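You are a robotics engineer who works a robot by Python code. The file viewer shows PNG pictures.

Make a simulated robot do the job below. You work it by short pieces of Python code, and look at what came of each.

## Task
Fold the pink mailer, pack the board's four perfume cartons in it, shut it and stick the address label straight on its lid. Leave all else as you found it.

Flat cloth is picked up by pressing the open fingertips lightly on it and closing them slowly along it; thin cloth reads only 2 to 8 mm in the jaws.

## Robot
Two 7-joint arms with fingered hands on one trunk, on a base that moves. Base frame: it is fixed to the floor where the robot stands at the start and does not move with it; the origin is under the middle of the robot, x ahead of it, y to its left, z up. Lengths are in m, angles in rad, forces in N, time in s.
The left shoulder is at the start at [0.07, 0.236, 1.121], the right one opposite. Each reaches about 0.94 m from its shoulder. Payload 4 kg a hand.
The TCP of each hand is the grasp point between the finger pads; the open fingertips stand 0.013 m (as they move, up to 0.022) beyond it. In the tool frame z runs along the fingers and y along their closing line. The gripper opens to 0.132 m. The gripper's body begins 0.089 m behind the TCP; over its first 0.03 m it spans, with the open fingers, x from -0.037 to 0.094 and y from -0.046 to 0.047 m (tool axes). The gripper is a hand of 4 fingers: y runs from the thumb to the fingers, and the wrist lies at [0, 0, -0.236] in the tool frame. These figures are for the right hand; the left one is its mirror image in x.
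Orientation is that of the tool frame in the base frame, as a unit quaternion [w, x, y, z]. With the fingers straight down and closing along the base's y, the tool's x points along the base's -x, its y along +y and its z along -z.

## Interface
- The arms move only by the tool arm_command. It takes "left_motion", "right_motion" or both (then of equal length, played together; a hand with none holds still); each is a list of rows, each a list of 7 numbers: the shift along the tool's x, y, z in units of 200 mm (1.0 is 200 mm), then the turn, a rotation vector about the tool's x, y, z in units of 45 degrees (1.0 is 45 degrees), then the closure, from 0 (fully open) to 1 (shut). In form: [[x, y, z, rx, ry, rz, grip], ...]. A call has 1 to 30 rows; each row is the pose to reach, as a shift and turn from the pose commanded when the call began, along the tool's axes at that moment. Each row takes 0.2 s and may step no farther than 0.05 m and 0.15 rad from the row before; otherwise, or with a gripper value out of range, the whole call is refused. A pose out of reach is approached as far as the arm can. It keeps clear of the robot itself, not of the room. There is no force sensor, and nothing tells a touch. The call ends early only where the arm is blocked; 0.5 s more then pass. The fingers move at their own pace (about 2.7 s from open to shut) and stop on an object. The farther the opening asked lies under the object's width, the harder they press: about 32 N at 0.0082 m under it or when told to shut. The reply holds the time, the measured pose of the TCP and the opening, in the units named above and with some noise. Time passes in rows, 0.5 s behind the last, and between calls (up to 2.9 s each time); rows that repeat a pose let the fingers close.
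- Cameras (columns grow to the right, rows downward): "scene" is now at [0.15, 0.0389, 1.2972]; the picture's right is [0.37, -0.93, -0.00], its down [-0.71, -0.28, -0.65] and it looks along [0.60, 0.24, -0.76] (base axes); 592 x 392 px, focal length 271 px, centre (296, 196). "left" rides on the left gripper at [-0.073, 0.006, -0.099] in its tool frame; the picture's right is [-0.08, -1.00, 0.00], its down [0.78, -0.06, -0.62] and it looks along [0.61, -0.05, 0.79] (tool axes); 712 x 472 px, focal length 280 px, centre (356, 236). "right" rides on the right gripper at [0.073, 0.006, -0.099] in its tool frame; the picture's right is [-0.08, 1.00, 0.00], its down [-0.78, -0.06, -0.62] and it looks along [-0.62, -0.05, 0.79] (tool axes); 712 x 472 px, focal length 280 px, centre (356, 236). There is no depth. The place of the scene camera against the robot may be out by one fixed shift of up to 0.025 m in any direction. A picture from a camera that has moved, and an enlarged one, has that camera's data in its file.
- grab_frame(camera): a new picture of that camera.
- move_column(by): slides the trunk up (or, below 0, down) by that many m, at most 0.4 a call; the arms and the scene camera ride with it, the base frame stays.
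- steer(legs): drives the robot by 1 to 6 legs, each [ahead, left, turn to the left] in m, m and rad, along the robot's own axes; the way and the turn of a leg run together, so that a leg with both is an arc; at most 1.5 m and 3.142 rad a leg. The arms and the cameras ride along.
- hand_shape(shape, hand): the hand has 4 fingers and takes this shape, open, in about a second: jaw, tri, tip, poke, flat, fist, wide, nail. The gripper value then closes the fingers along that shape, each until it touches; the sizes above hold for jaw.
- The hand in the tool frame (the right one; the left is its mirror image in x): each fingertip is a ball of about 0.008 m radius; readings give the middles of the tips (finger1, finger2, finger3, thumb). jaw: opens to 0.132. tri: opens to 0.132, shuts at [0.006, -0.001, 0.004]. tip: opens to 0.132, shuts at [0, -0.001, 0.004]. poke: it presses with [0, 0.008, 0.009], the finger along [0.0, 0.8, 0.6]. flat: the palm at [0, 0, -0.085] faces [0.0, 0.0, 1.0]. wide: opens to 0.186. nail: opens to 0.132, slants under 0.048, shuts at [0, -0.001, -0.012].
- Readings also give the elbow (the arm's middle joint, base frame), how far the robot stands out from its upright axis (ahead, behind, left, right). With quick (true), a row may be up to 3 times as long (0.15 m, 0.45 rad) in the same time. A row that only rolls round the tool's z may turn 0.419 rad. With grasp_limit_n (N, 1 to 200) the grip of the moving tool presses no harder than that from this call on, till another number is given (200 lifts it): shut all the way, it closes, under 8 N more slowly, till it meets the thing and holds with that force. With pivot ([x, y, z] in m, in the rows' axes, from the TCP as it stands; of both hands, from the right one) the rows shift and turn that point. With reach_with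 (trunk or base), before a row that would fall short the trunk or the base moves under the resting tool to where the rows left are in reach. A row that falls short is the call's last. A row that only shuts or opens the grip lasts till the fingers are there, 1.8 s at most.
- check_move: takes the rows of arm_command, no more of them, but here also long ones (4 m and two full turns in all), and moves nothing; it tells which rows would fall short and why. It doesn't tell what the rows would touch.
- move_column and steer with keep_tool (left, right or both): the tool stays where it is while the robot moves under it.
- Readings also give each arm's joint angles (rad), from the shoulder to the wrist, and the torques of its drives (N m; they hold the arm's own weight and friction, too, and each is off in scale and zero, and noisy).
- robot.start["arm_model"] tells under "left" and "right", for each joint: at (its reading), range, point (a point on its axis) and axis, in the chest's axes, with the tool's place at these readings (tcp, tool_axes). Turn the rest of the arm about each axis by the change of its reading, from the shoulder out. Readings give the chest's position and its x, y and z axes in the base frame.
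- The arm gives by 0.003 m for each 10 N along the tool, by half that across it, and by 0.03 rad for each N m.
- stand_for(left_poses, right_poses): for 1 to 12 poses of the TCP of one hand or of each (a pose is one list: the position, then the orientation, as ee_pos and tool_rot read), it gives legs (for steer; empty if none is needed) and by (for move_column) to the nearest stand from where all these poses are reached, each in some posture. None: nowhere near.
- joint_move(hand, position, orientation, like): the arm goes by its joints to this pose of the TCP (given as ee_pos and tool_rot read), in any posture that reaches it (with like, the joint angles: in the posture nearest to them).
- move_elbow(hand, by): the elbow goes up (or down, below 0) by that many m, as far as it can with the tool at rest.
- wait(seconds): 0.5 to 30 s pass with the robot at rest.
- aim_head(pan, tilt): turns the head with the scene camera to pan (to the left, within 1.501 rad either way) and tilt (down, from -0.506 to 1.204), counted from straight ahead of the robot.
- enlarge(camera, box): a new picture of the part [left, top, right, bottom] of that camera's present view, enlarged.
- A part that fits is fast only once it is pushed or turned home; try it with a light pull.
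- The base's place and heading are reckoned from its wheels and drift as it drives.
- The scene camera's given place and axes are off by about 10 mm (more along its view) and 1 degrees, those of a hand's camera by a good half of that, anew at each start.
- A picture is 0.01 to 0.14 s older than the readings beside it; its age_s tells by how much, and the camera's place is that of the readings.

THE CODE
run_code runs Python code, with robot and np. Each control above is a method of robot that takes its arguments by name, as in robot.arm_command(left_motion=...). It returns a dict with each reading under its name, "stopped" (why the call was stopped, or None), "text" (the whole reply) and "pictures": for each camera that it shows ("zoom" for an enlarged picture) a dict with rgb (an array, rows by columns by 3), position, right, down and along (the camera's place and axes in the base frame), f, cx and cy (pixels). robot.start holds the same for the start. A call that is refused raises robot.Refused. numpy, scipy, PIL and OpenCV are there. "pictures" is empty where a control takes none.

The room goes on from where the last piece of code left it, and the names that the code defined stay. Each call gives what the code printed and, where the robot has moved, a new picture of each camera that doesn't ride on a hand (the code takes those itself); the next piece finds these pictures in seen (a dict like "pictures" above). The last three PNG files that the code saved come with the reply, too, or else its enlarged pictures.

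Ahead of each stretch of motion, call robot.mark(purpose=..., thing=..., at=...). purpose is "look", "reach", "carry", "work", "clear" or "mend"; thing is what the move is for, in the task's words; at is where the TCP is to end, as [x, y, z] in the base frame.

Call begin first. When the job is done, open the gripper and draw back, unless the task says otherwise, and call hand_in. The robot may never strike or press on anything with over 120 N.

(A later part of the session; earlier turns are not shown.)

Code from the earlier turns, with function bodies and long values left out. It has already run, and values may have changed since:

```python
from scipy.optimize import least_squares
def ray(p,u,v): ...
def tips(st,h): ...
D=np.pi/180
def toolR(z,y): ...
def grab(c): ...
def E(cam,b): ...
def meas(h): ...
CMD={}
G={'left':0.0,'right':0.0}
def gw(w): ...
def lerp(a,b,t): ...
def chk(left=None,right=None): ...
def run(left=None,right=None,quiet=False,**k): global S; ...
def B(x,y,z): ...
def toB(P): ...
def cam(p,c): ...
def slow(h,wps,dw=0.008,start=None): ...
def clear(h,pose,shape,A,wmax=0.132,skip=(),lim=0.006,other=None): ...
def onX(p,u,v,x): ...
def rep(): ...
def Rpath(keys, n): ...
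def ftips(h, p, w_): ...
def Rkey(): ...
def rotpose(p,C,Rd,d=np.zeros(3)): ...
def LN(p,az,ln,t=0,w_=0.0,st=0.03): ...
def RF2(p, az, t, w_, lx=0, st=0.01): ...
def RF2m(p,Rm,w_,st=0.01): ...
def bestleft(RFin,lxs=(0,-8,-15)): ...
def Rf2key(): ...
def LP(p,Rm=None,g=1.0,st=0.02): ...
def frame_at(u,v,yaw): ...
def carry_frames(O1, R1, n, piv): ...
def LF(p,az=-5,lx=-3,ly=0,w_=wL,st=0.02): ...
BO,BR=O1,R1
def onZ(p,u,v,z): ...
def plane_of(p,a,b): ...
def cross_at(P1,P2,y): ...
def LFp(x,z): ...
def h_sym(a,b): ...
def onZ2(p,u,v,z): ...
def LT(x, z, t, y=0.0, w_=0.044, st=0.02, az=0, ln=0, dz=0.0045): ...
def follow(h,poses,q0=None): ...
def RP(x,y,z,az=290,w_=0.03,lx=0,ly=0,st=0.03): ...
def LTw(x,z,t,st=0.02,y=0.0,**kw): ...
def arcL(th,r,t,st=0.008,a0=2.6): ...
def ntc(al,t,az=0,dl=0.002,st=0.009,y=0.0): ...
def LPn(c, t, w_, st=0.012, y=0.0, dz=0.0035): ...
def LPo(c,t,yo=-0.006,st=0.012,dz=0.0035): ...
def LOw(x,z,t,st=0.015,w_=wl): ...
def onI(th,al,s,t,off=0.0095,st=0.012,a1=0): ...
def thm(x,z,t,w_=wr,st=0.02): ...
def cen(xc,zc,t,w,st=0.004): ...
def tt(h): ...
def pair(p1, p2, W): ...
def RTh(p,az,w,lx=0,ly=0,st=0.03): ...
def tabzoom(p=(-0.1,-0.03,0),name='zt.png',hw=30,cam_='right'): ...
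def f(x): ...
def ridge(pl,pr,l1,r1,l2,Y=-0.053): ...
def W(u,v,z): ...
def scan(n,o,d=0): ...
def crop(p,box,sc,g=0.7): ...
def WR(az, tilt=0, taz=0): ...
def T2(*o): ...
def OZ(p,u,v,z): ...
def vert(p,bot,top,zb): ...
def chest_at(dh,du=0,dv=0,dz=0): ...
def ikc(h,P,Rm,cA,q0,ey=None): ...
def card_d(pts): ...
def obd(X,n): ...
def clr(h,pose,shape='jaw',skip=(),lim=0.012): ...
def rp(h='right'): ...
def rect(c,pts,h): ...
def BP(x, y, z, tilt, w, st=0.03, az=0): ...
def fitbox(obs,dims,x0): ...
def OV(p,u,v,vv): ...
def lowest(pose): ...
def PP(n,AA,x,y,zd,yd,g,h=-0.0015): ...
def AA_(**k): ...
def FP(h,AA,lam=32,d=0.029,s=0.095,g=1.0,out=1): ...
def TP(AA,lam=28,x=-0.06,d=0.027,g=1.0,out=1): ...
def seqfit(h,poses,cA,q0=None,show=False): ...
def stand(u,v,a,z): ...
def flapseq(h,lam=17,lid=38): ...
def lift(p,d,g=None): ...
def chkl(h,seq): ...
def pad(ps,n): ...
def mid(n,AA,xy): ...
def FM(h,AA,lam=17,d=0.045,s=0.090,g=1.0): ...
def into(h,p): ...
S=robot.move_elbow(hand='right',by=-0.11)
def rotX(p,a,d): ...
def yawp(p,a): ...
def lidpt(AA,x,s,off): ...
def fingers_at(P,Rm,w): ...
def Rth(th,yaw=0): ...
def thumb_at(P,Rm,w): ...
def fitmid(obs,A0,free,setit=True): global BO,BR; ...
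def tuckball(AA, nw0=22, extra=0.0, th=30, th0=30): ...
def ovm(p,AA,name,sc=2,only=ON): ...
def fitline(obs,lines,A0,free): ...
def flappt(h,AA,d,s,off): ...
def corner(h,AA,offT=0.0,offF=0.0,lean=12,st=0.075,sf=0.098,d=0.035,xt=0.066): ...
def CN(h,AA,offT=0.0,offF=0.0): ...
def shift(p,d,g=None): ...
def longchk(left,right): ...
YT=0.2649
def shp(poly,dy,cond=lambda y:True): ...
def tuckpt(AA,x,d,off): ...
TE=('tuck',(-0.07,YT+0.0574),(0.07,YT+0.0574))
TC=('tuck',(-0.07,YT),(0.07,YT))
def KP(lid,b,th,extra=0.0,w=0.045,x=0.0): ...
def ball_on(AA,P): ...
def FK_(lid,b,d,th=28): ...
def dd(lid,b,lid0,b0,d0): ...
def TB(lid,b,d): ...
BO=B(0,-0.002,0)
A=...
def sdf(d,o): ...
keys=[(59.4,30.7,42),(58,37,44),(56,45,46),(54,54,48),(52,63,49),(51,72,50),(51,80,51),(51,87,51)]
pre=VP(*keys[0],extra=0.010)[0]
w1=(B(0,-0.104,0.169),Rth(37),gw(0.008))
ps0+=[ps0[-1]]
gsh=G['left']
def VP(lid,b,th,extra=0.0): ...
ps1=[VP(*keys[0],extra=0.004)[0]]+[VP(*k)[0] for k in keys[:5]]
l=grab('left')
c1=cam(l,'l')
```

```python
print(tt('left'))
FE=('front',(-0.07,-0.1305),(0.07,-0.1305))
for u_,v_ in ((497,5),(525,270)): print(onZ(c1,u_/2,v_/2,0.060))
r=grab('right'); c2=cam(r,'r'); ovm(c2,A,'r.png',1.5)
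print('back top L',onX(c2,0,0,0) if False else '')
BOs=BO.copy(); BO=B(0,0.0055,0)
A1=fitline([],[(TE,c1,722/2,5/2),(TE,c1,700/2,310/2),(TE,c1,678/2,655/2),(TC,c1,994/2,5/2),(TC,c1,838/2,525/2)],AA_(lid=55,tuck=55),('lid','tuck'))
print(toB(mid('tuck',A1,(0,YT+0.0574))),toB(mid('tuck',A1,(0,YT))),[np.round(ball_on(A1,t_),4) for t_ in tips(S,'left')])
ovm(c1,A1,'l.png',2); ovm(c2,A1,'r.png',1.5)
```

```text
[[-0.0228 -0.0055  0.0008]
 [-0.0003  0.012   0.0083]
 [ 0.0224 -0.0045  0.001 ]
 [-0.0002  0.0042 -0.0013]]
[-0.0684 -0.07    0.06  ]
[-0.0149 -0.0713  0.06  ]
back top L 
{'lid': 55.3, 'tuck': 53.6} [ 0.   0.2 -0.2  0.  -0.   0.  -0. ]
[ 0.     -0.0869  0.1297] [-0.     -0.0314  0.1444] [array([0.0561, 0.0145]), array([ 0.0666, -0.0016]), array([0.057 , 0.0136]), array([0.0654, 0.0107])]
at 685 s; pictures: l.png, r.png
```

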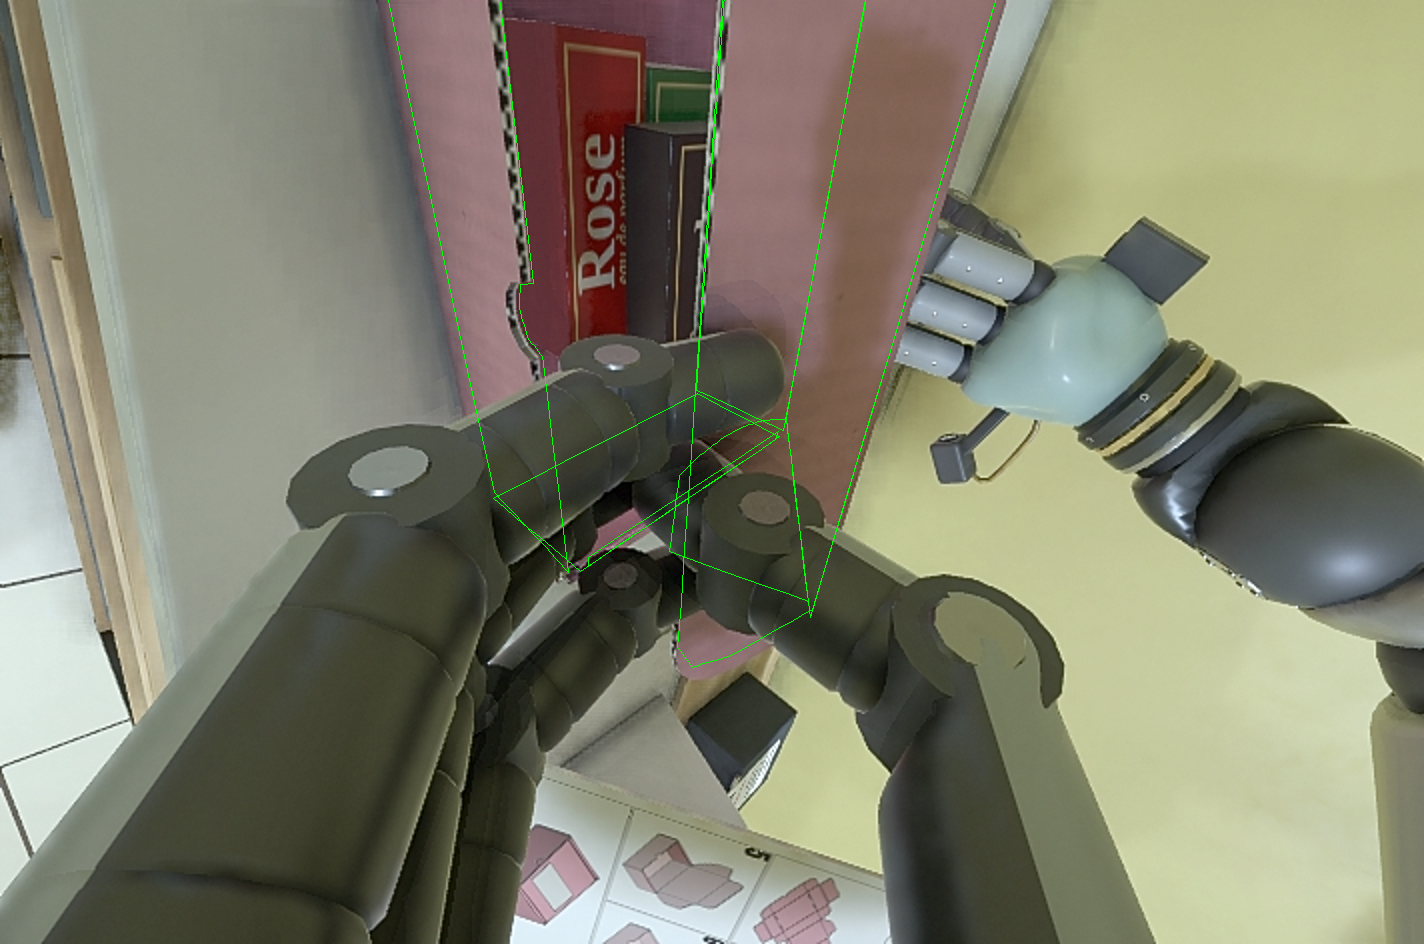

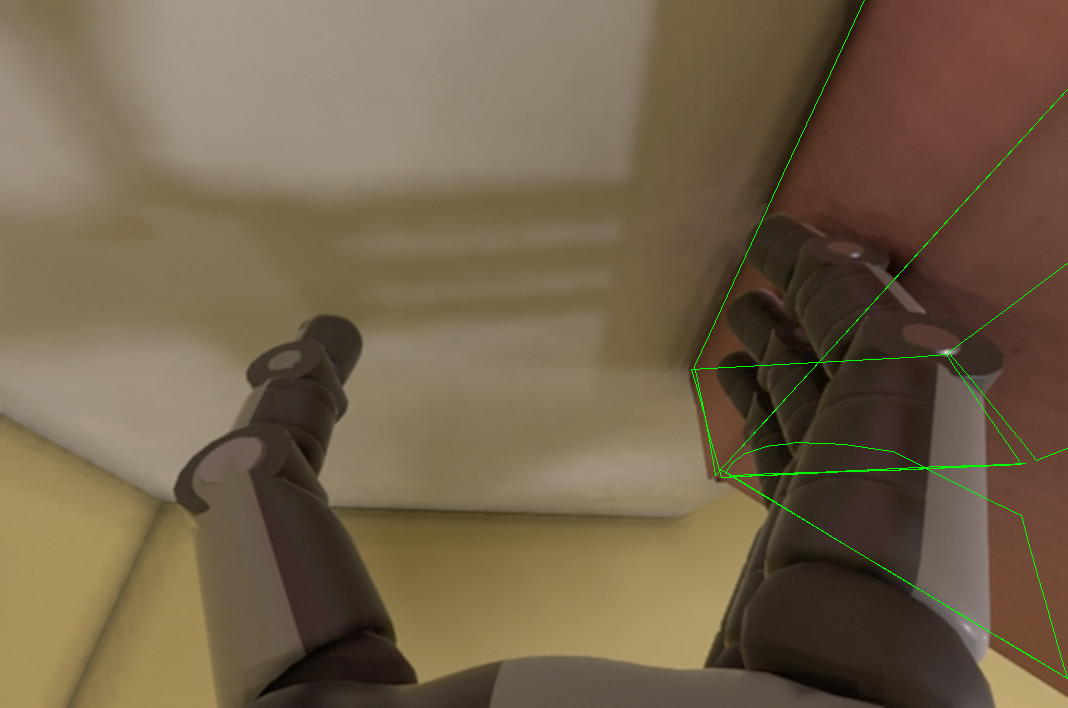

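```python
A=A1.copy()
curL=(CMD['left'][0],CMD['left'][1],G['left'])
def tipP(lid,b): return mid('tuck',AA_(lid=lid,tuck=b),(0,YT+0.0574))
t0_=tipP(A['lid'],A['tuck']); offh=curL[1].T@(curL[0]-t0_)
def HV(lid,b,th):
    Rm=Rth(th); return (tipP(lid,b)+Rm@offh,Rm,gsh)
ps=[HV(*k) for k in ((54.5,62,49),(54,70,49),(53.5,77,48),(53.5,84,48),(54,90,47))]
t=chk(left=ps)
if 'every row' in t:
    run(left=ps); rep(); print(tt('left'))
    l=grab('left'); c1=cam(l,'l'); ovm(c1,AA_(lid=54,tuck=90),'l.png',2)
    r=grab('right'); c2=cam(r,'r'); ovm(c2,AA_(lid=54,tuck=90),'r.png',1.5)
```

```text
every row is in reach
left fingertips at the last pose, as now bent (base frame): [[0.403, 0.26, 0.866], [0.413, 0.238, 0.851], [0.432, 0.224, 0.866], [0.412, 0.237, 0.863]]
t 686.5 chest [0.1647, -0.1335, 1.3072]
left box [ 0.0002 -0.0719  0.112 ] err(box)mm [ 0.2 -0.5 -0.7] rot [-0.002 -0.001 -0.004] w 0.0 elb uvz [0.354 0.178 1.304]
   q [1.635, -0.122, -2.445, 2.098, -1.066, -1.133, 0.431] tq [16.27, 2.15, 4.73, 0.14, -0.52, -0.63, -0.03]
right box [-0.0004  0.1476  0.0473] err(box)mm [-1.9  2.8  1.5] rot [-0.005  0.001  0.002] w 0.1151 elb uvz [ 0.582 -0.205  1.22 ]
   q [1.344, 0.19, -1.901, 0.862, -0.871, 0.232, -0.532] tq [21.8, -2.19, 5.44, 1.92, -0.53, 0.81, 0.25]
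L [[-0.0231, -0.0688, 0.1114], [0.0003, -0.0738, 0.0984], [0.0232, -0.0695, 0.1124], [0.0007, -0.0725, 0.1117]]
R [[0.0199, 0.0817, 0.0361], [-0.0018, 0.0802, 0.0423], [-0.0236, 0.0816, 0.0492], [-0.0017, 0.215, 0.0438]]
FR (array([ 1.5, -4.7,  8.5]), array([ 1.1, -1.2, -1.9, -0.5,  0. ,  0.2, -0. ])) FL (array([-2.4,  5.1, -3.3]), array([-1.1, -1.5, -1.8,  0.2, -0.1, -0.4,  0.1]))
[[-0.0233 -0.0017  0.0026]
 [ 0.0001  0.0112  0.0079]
 [ 0.023  -0.002   0.0016]
 [ 0.0005  0.0006 -0.0002]]
at 687 s; pictures: scene, l.png, r.png
```

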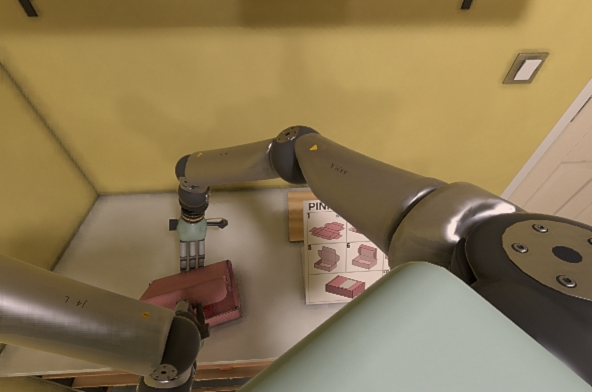

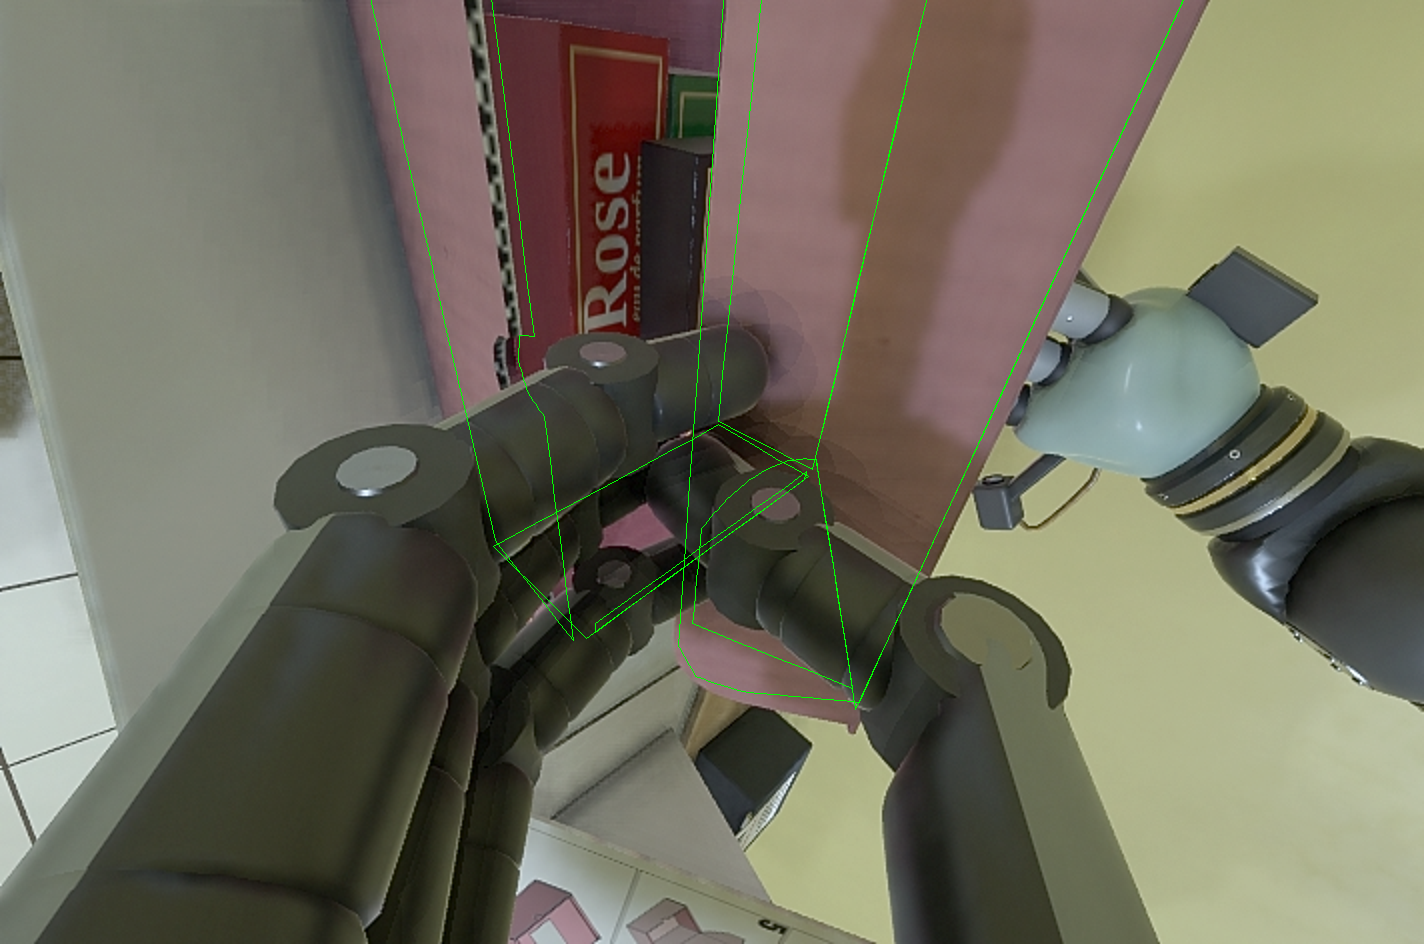

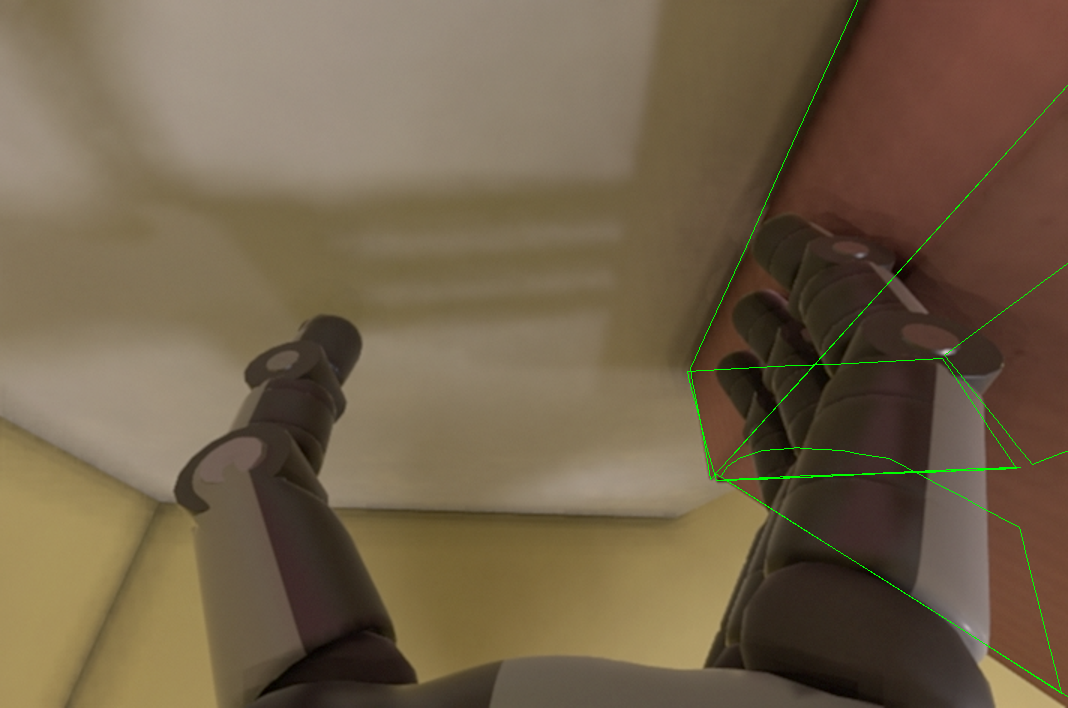

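```python
for u_,v_ in ((474,5),(506,320)): print('front top',onZ(c1,u_/2,v_/2,0.060))
for u_,v_ in ((348,5),(438,400)): print('front bottom outer',onZ(c1,u_/2,v_/2,-0.001))
zr=E('right',[420,200,560,360]); c3=cam(zr,'r'); ovm(c3,A,'r.png',2)
```

```text
front top [-0.0682 -0.0778  0.06  ]
front top [-0.0164 -0.0808  0.06  ]
front bottom outer [-0.0659 -0.074  -0.001 ]
front bottom outer [ 0.0338 -0.0768 -0.001 ]
at 689 s; pictures: r.png
```

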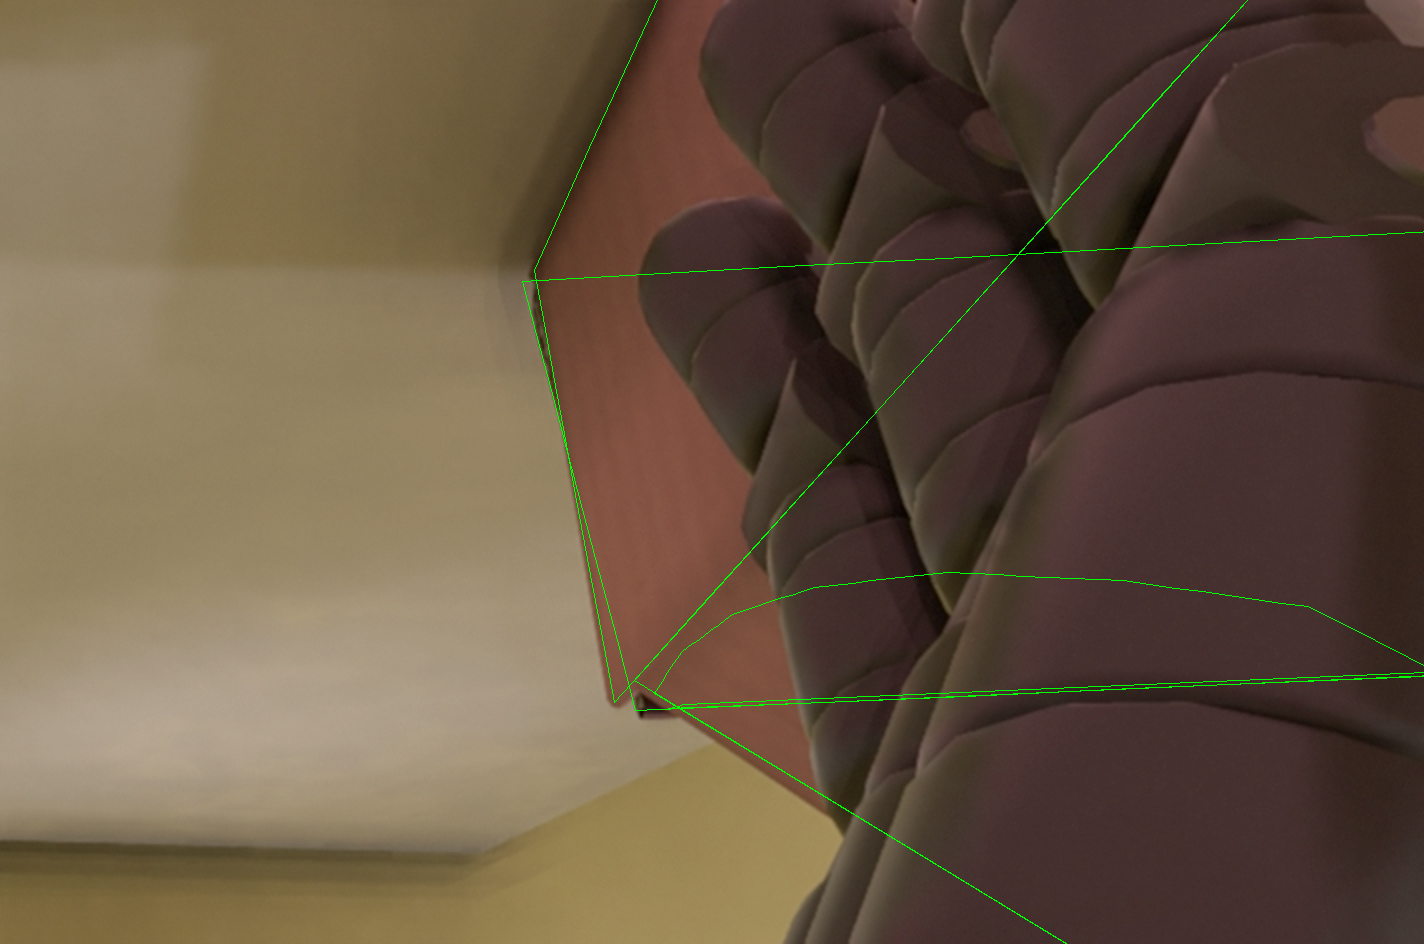

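```python
st=robot.grab_frame(camera='left'); l=st['pictures']['left']; c1=cam(l,'l')
BO=B(0,-0.002,0); A=AA_(lid=54,tuck=88,back=85,front=83.5)
ovm(c1,A,'l.png',2); print(st.keys()); print(st['text'][:300])
```

```text
dict_keys(['stopped', 'text', 'taken', 'pictures'])
taken
at 691 s; pictures: l.png
```

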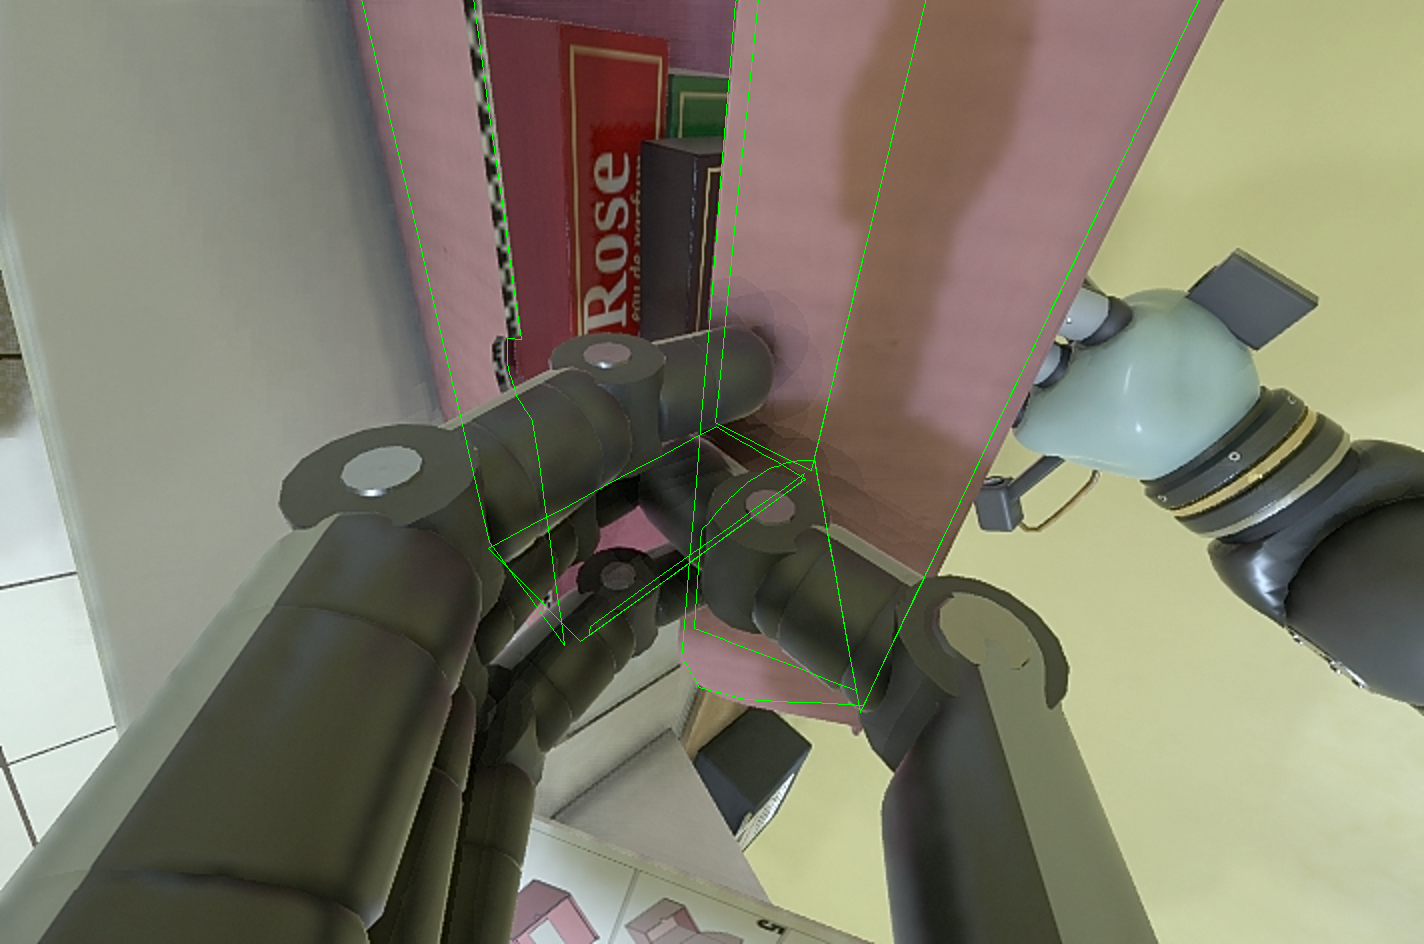

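```python
curL=(CMD['left'][0],CMD['left'][1],G['left']); cF=np.array([0,-0.003,0.0018])
def FP3(lid,b,th,d):
    Rm=Rth(th); return (tuckpt(AA_(lid=lid,tuck=b),0,d,0.0093)-Rm@cF,Rm,gsh)
print(ball_on(AA_(lid=53.5,tuck=87),meas('left')[0]+meas('left')[1]@cF))
d0=0.0525; off=curL[0]-FP3(53.5,87,47,d0)[0]; print(off@BR)
def FQ(lid,b,th):
    d=d0-0.008*((lid+b-140.5)+(47-th))*D; p_=FP3(lid,b,th,d); return (p_[0]+off,p_[1],p_[2])
ps=[FQ(*k) for k in ((56,90,44),(59,93,40),(62.5,95,36),(66,95,32),(68.5,95,28))]
print([toB(p_[0]).round(4).tolist() for p_ in ps])
t=chk(left=ps)
if 'every row' in t:
    robot.mark(purpose='work',thing='mailer lid (tuck it in)',at=ps[-1][0].tolist())
    run(left=ps); rep(); print(tt('left'))
    l=grab('left'); c1=cam(l,'l'); ovm(c1,AA_(lid=68.5,tuck=95),'l.png',2)
```

```text
(np.float64(0.054209683124867125), np.float64(0.003327343054246412))
[-0.      0.0036 -0.0047]
[[0.0, -0.0693, 0.1053], [0.0, -0.0691, 0.0972], [0.0, -0.0694, 0.0887], [-0.0, -0.0708, 0.0811], [-0.0, -0.0714, 0.0758]]
every row is in reach
left fingertips at the last pose, as now bent (base frame): [[0.401, 0.258, 0.828], [0.409, 0.234, 0.816], [0.431, 0.223, 0.829], [0.411, 0.237, 0.828]]
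t 695.0 chest [0.1653, -0.1334, 1.2957]
left box [-0.0003 -0.0729  0.0753] err(box)mm [-0.3 -1.5 -0.5] rot [-0.002 -0.001 -0.002] w 0.0 elb uvz [0.328 0.232 1.309]
   q [1.669, 0.054, -2.342, 2.012, -0.819, -0.7, -0.012] tq [17.03, 2.48, 6.49, -0.49, 0.05, -0.55, -0.1]
right box [-0.0012  0.1482  0.0483] err(box)mm [-2.7  1.4  2.5] rot [-0.004 -0.001  0.003] w 0.1157 elb uvz [ 0.586 -0.21   1.214]
   q [1.36, 0.204, -1.892, 0.895, -0.885, 0.223, -0.522] tq [21.71, -1.83, 6.16, 2.24, 0.11, 0.79, 0.39]
L [[-0.0236, -0.0671, 0.076], [0.0005, -0.0796, 0.0623], [0.0229, -0.0678, 0.0762], [-0.0003, -0.0755, 0.0741]]
R [[0.018, 0.081, 0.0352], [-0.0025, 0.0807, 0.0433], [-0.0243, 0.0822, 0.0501], [-0.0025, 0.2155, 0.0449]]
FR (array([ 0.2, -3.5,  7.5]), array([ 0.9, -0.4, -1.5, -0.1,  0.2,  0.2,  0.1])) FL (array([-0.8,  5.3, -6.4]), array([ 0.7, -0.5, -0.3, -0.1,  0.1,  0.1,  0. ]))
[[-0.0233 -0.0054  0.002 ]
 [ 0.0008  0.012   0.0084]
 [ 0.0232 -0.0049  0.0016]
 [ 0.      0.0029 -0.0002]]
at 695 s; pictures: scene, l.png
```

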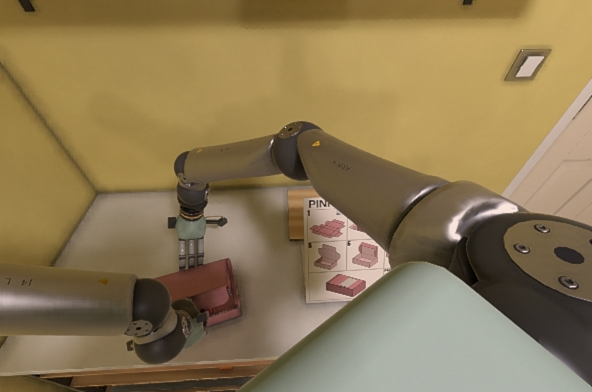

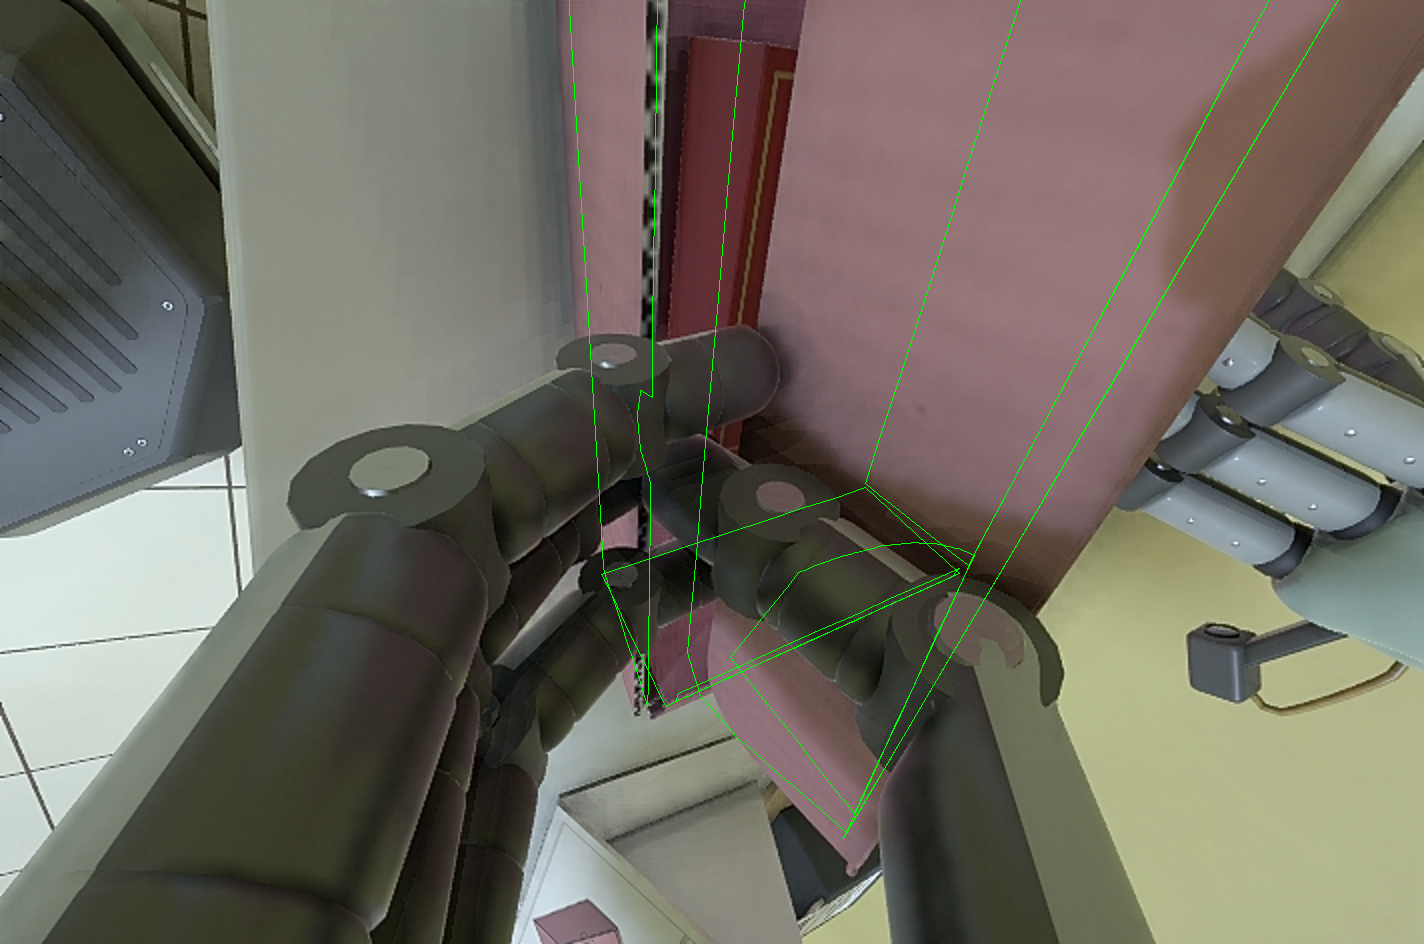

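```python
def fitl(lines,A0,free):
    A0=dict(A0)
    def f(x):
        AA=dict(A0); AA.update(zip(free,x)); r=[]
        for (pn,xy0,xy1),p,u_,v_,o_ in lines:
            a,b=mid(pn,AA,xy0),mid(pn,AA,xy1); d=ray(p,u_/2,v_/2); d=d[1] if isinstance(d,tuple) else d
            n=np.cross(b-a,d); n/=np.linalg.norm(n); n*=np.sign(n@np.array(p['right'])); r.append((-(a-p['position'])@n-o_)/0.001)
        return np.r_[r,(x-[A0.get(k,0) for k in free])/50]
    s=least_squares(f,[A0.get(k,0) for k in free]); A0.update(zip(free,s.x)); print({k:round(float(A0[k]),1) for k in free},np.round(s.fun,1)); return A0
A1=fitl([(TE,c1,804,5,-0.001),(TE,c1,757,320,-0.001),(TE,c1,712,655,-0.001),(TC,c1,1420,75,0.0015),(TC,c1,1040,615,0.0015),(FE,c1,655,5,0),(FE,c1,646,320,0),(FE,c1,638,690,0)],AA_(lid=65,tuck=98),('lid','tuck','front'))
print('tip',toB(mid('tuck',A1,(0,YT+0.0574))),'crease',toB(mid('tuck',A1,(0,YT))),'wall',toB(mid('front',A1,(0.05,-0.1305))),[np.round(ball_on(A1,t_),4) for t_ in tips(S,'left')])
l2=grab('left'); ovm(cam(l2,'l'),A1,'l.png',2)
print(clear('left',(meas('left')[0],meas('left')[1],1.0),'jaw',A1,lim=0.01))
```

```text
{'lid': 66.0, 'tuck': 102.7, 'front': 82.0} [ 0.4 -0.2 -0.2 -0.   0.   1.2  0.3 -1.5  0.   0.1 -0. ]
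tip [ 0.     -0.0592  0.0703] crease [-0.     -0.043   0.1254] wall [ 0.05   -0.0773  0.0597] [array([0.0542, 0.0092]), array([0.0709, 0.0173]), array([0.0542, 0.01  ]), array([0.0584, 0.0168])]
[('front', 'f1_2', -3), ('lid', 'th0', 1), ('tuck', 'th2', -10)]
at 695 s; pictures: l.png
```

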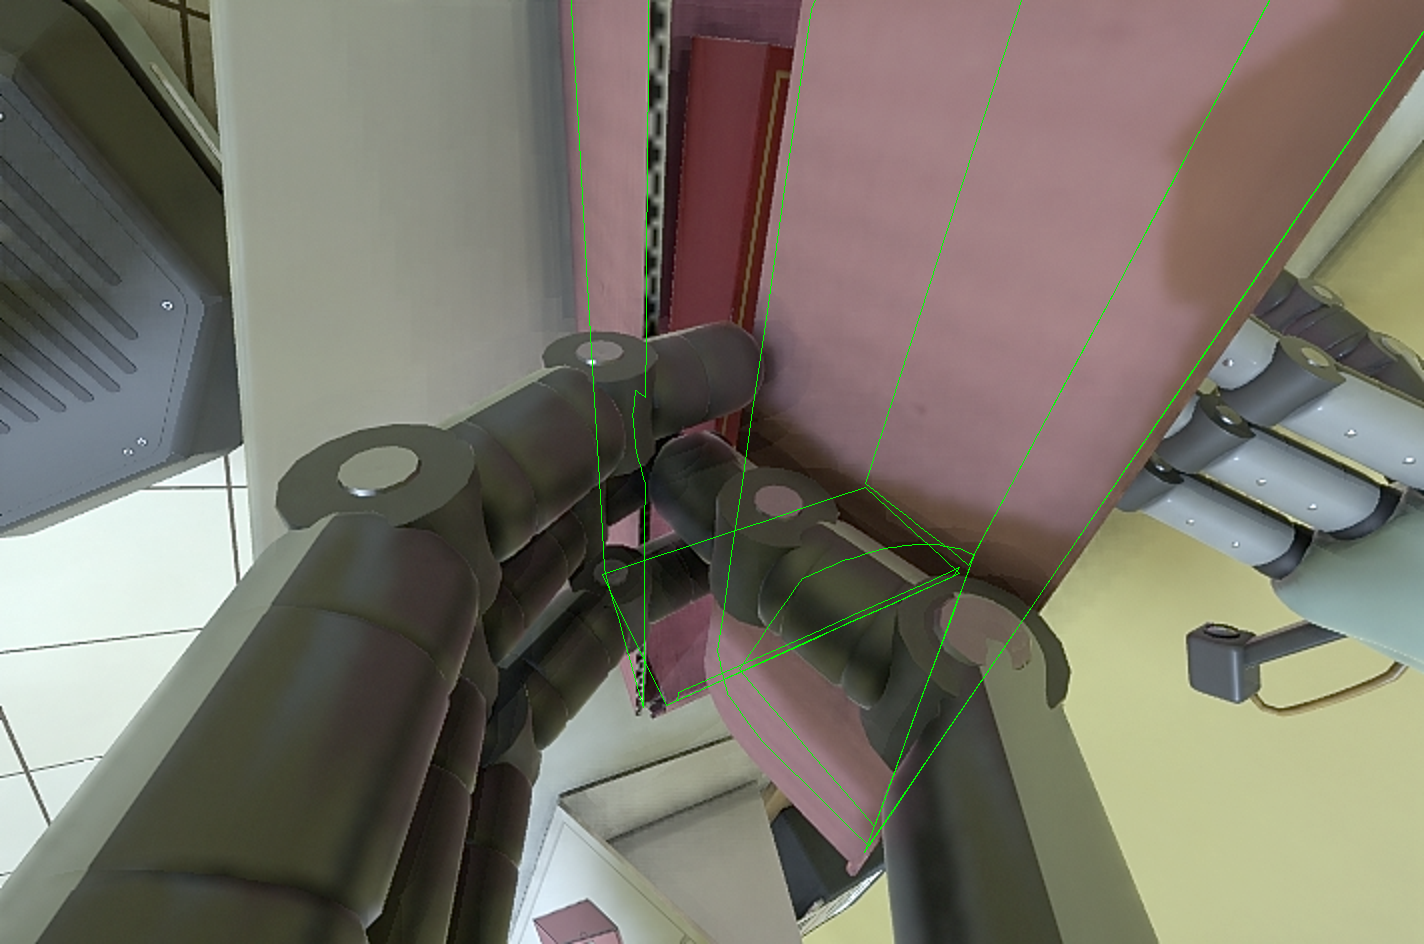

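```python
A=A1.copy(); curL=(CMD['left'][0],CMD['left'][1],G['left'])
ps=[(curL[0]+BR@np.array([0,-0.0008*k,-0.0035*k]),Rth(28+0.7*k),gsh) for k in (1,2,3)]
run(left=ps); rep(); print(tt('left'))
l=grab('left'); c1=cam(l,'l'); ovm(c1,AA_(lid=70,tuck=100),'l.png',2)
```

```text
t 696.5 chest [0.1642, -0.1328, 1.2983]
left box [-0.0013 -0.0744  0.0711] err(box)mm [-1.3 -0.6  5.8] rot [ 0.     0.001 -0.001] w 0.0 elb uvz [0.319 0.244 1.282]
   q [1.583, 0.108, -2.295, 2.005, -0.855, -0.801, -0.072] tq [11.59, -0.16, 4.41, 1.33, 0.45, 1.26, 0.02]
right box [0.0005 0.1474 0.0484] err(box)mm [-1.   0.6  2.6] rot [-0.004  0.004  0.   ] w 0.1145 elb uvz [ 0.588 -0.208  1.214]
   q [1.356, 0.199, -1.895, 0.885, -0.881, 0.229, -0.524] tq [22.35, -1.94, 5.56, 0.9, -0.58, 0.87, 0.24]
L [[-0.0248, -0.0715, 0.0693], [-0.0015, -0.0782, 0.0591], [0.0223, -0.0719, 0.0686], [-0.0013, -0.0722, 0.0713]]
R [[0.0207, 0.0809, 0.0372], [-0.0014, 0.081, 0.0438], [-0.0228, 0.0815, 0.0504], [-0.0006, 0.2148, 0.045]]
FR (array([ 2.2, -4.5,  9.5]), array([ 1. , -1.4, -1.8, -1.2, -0. ,  0.3, -0.1])) FL (array([  1.8,   1.8, -16.7]), array([ 0.8, -1.7, -0.4, -0.2, -0.1,  0.1,  0. ]))
[[-0.0235 -0.0016  0.003 ]
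 [-0.0002  0.0093  0.0085]
 [ 0.0236 -0.0009  0.0034]
 [ 0.     -0.002   0.0009]]
at 696 s; pictures: scene, l.png
```

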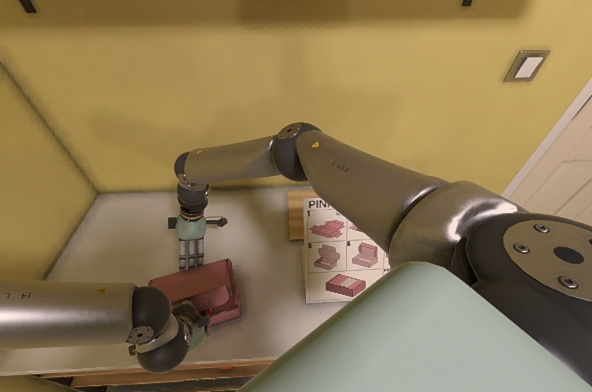

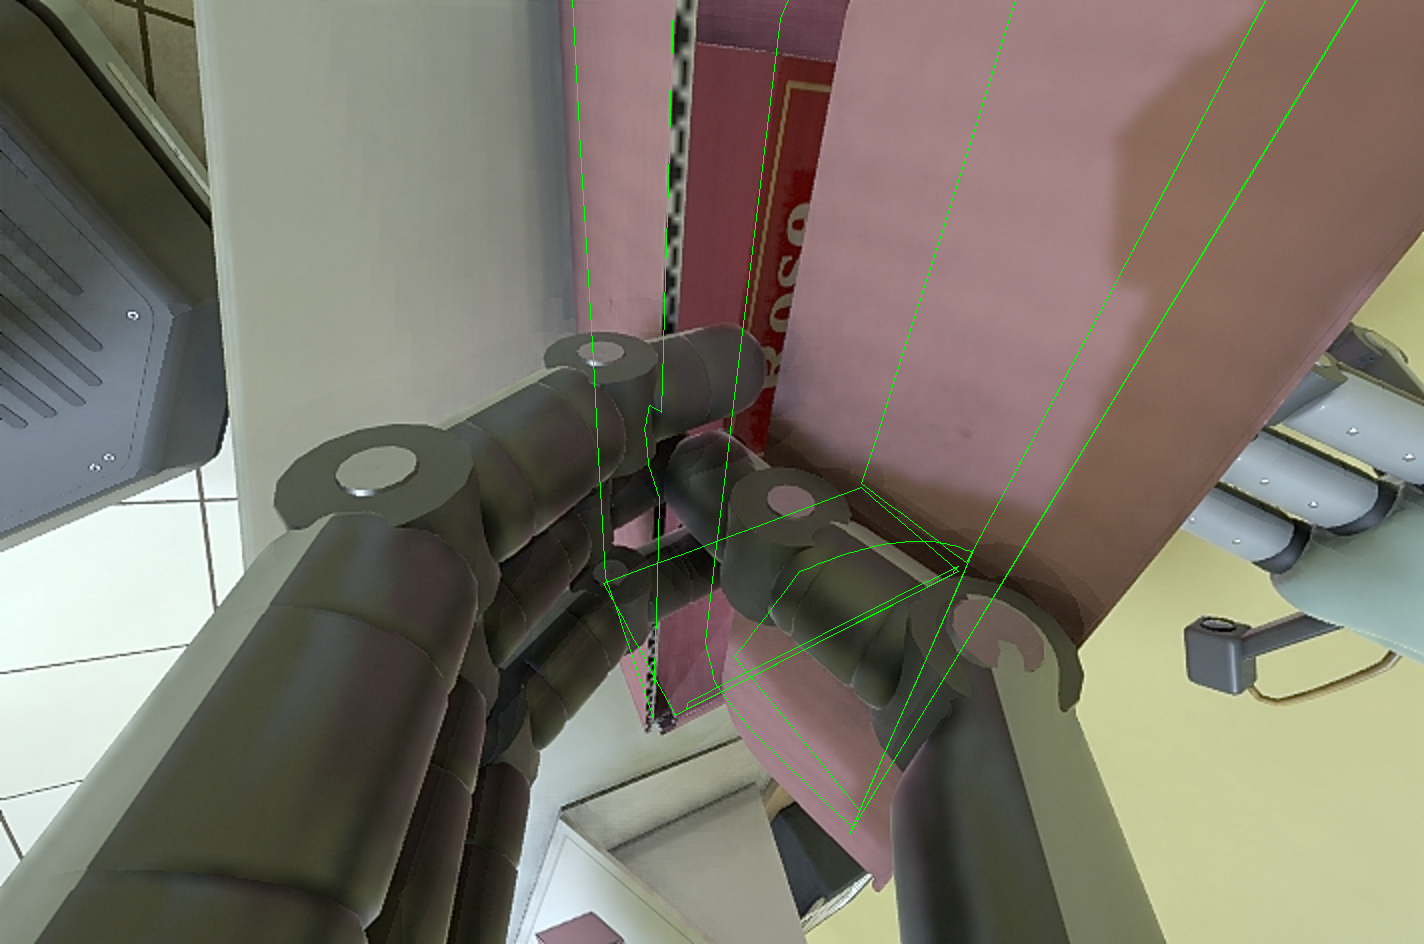

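```python
A=fitl([(TE,c1,848,5,-0.001),(TE,c1,772,430,-0.001),(TE,c1,726,660,-0.001),(TC,c1,1420,235,0.0015),(TC,c1,1085,640,0.0015),(FE,c1,684,5,0),(FE,c1,672,320,0),(FE,c1,651,700,0)],A,('lid','tuck','front'))
print('tip',toB(mid('tuck',A,(0,YT+0.0574))),'crease',toB(mid('tuck',A,(0,YT))),'wall',toB(mid('front',A,(0.05,-0.1305))))
curR=(CMD['right'][0],CMD['right'][1],G['right']); curL=(CMD['left'][0],CMD['left'][1],G['left'])
Rpr=BR@toolR((0,-np.sin(8*D),-np.cos(8*D)),(0,-1,0))
def RL(lid,off=0.0,s=0.078,x=0.02,w=0.03): return fingers_at(lidpt(AA_(lid=lid),x,s,0.0093+off),Rpr,w)
a1=fingers_at(B(0.003,0.088,0.075),lerp(curR,RL(66),0.3)[1],0.095)
a2=fingers_at(B(0.012,0.06,0.112),lerp(curR,RL(66),0.8)[1],0.06)
psR=slow('right',[(*a1,0.02),(*a2,0.025),(*RL(A['lid'],0.010),0.025)],dw=0.0095)
for a in psR: print(toB(a[0]).round(3),clear('right',a,'jaw',A,lim=0.006,other=('left',curL,'jaw',0.132)))
t=chk(right=psR+[RL(l_) for l_ in (70,76,82)])
```

```text
{'lid': 64.9, 'tuck': 101.4, 'front': 82.5} [ 0.6  0.5 -1.  -0.  -0.   0.7  0.7 -1.4 -0.  -0.   0. ]
tip [-0.     -0.0601  0.0732] crease [-0.     -0.0418  0.1276] wall [ 0.05   -0.0767  0.0598]
[0.002 0.146 0.056] [('back', 'f3_2', -2), ('lid', 'f3_2', -1)]
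[0.003 0.145 0.067] [('back', 'f1_2', 1), ('lid', 'f2_2', 1)]
[0.004 0.144 0.078] [('back', 'f1_2', 6), ('lid', 'f1_2', 5)]
[0.006 0.133 0.086] []
[0.008 0.121 0.095] []
[0.01  0.11  0.104] []
[0.012 0.099 0.113] []
[0.014 0.084 0.114] []
[0.016 0.069 0.115] []
[0.018 0.055 0.117] []
[0.02  0.04  0.118] []
every row is in reach
right fingertips at the last pose, as now bent (base frame): [[0.463, 0.224, 0.847], [0.449, 0.242, 0.847], [0.434, 0.26, 0.847], [0.551, 0.325, 0.831]]
at 696 s; pictures: scene
```

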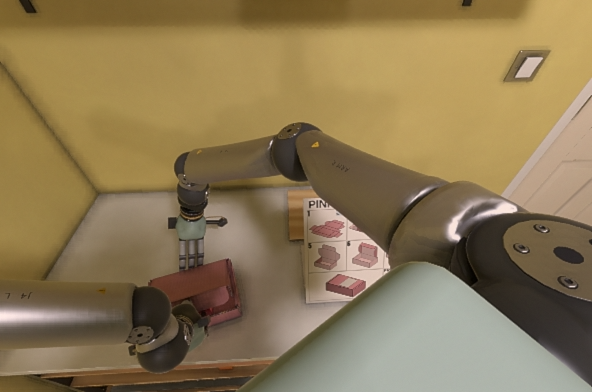

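```python
a0=shift(curR,(0,0.005,0.004))
psR=[a0]+slow('right',[(*a1,0.02),(*a2,0.025),(*RL(A['lid'],0.009),0.025)],dw=0.0095,start=a0)
robot.mark(purpose='reach',thing='mailer lid',at=RL(66)[0].tolist())
run(right=psR); rep()
l=grab('left'); c1=cam(l,'l'); ovm(c1,A,'l.png',2)
r=grab('right'); ovm(cam(r,'r'),A,'r.png',1.5)
```

```text
t 700.1 chest [0.1641, -0.1329, 1.2982]
left box [-0.0003 -0.0745  0.0691] err(box)mm [-0.3 -0.7  3.8] rot [-0.001 -0.001 -0.003] w 0.0 elb uvz [0.315 0.244 1.284]
   q [1.581, 0.11, -2.297, 2.005, -0.85, -0.801, -0.075] tq [12.48, -0.07, 4.68, 0.58, 0.45, 0.67, -0.12]
right box [0.0178 0.0388 0.1168] err(box)mm [-2.2 -0.6 -0.4] rot [ 0.001 -0.002  0.   ] w 0.03 elb uvz [ 0.585 -0.185  1.277]
   q [1.539, 0.14, -1.927, 1.203, -1.253, 0.23, -0.216] tq [23.18, -0.25, 6.92, 0.4, -0.39, 0.25, 0.2]
L [[-0.0232, -0.0715, 0.0694], [-0.0001, -0.0789, 0.0581], [0.0227, -0.0718, 0.0678], [-0.001, -0.0724, 0.0689]]
R [[0.0405, 0.0156, 0.1145], [0.0182, 0.0151, 0.1133], [-0.0052, 0.0151, 0.1145], [0.0178, 0.0621, 0.1108]]
FR (array([ 0.1, -0.9,  9.4]), array([ 0.8,  0. , -1.1, -0.7,  0. ,  0.3, -0.2])) FL (array([  1.5,   3.6, -15.9]), array([ 0.5, -2. , -0.5, -0.1, -0.1, -0. , -0.1]))
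at 700 s; pictures: scene, l.png, r.png
```

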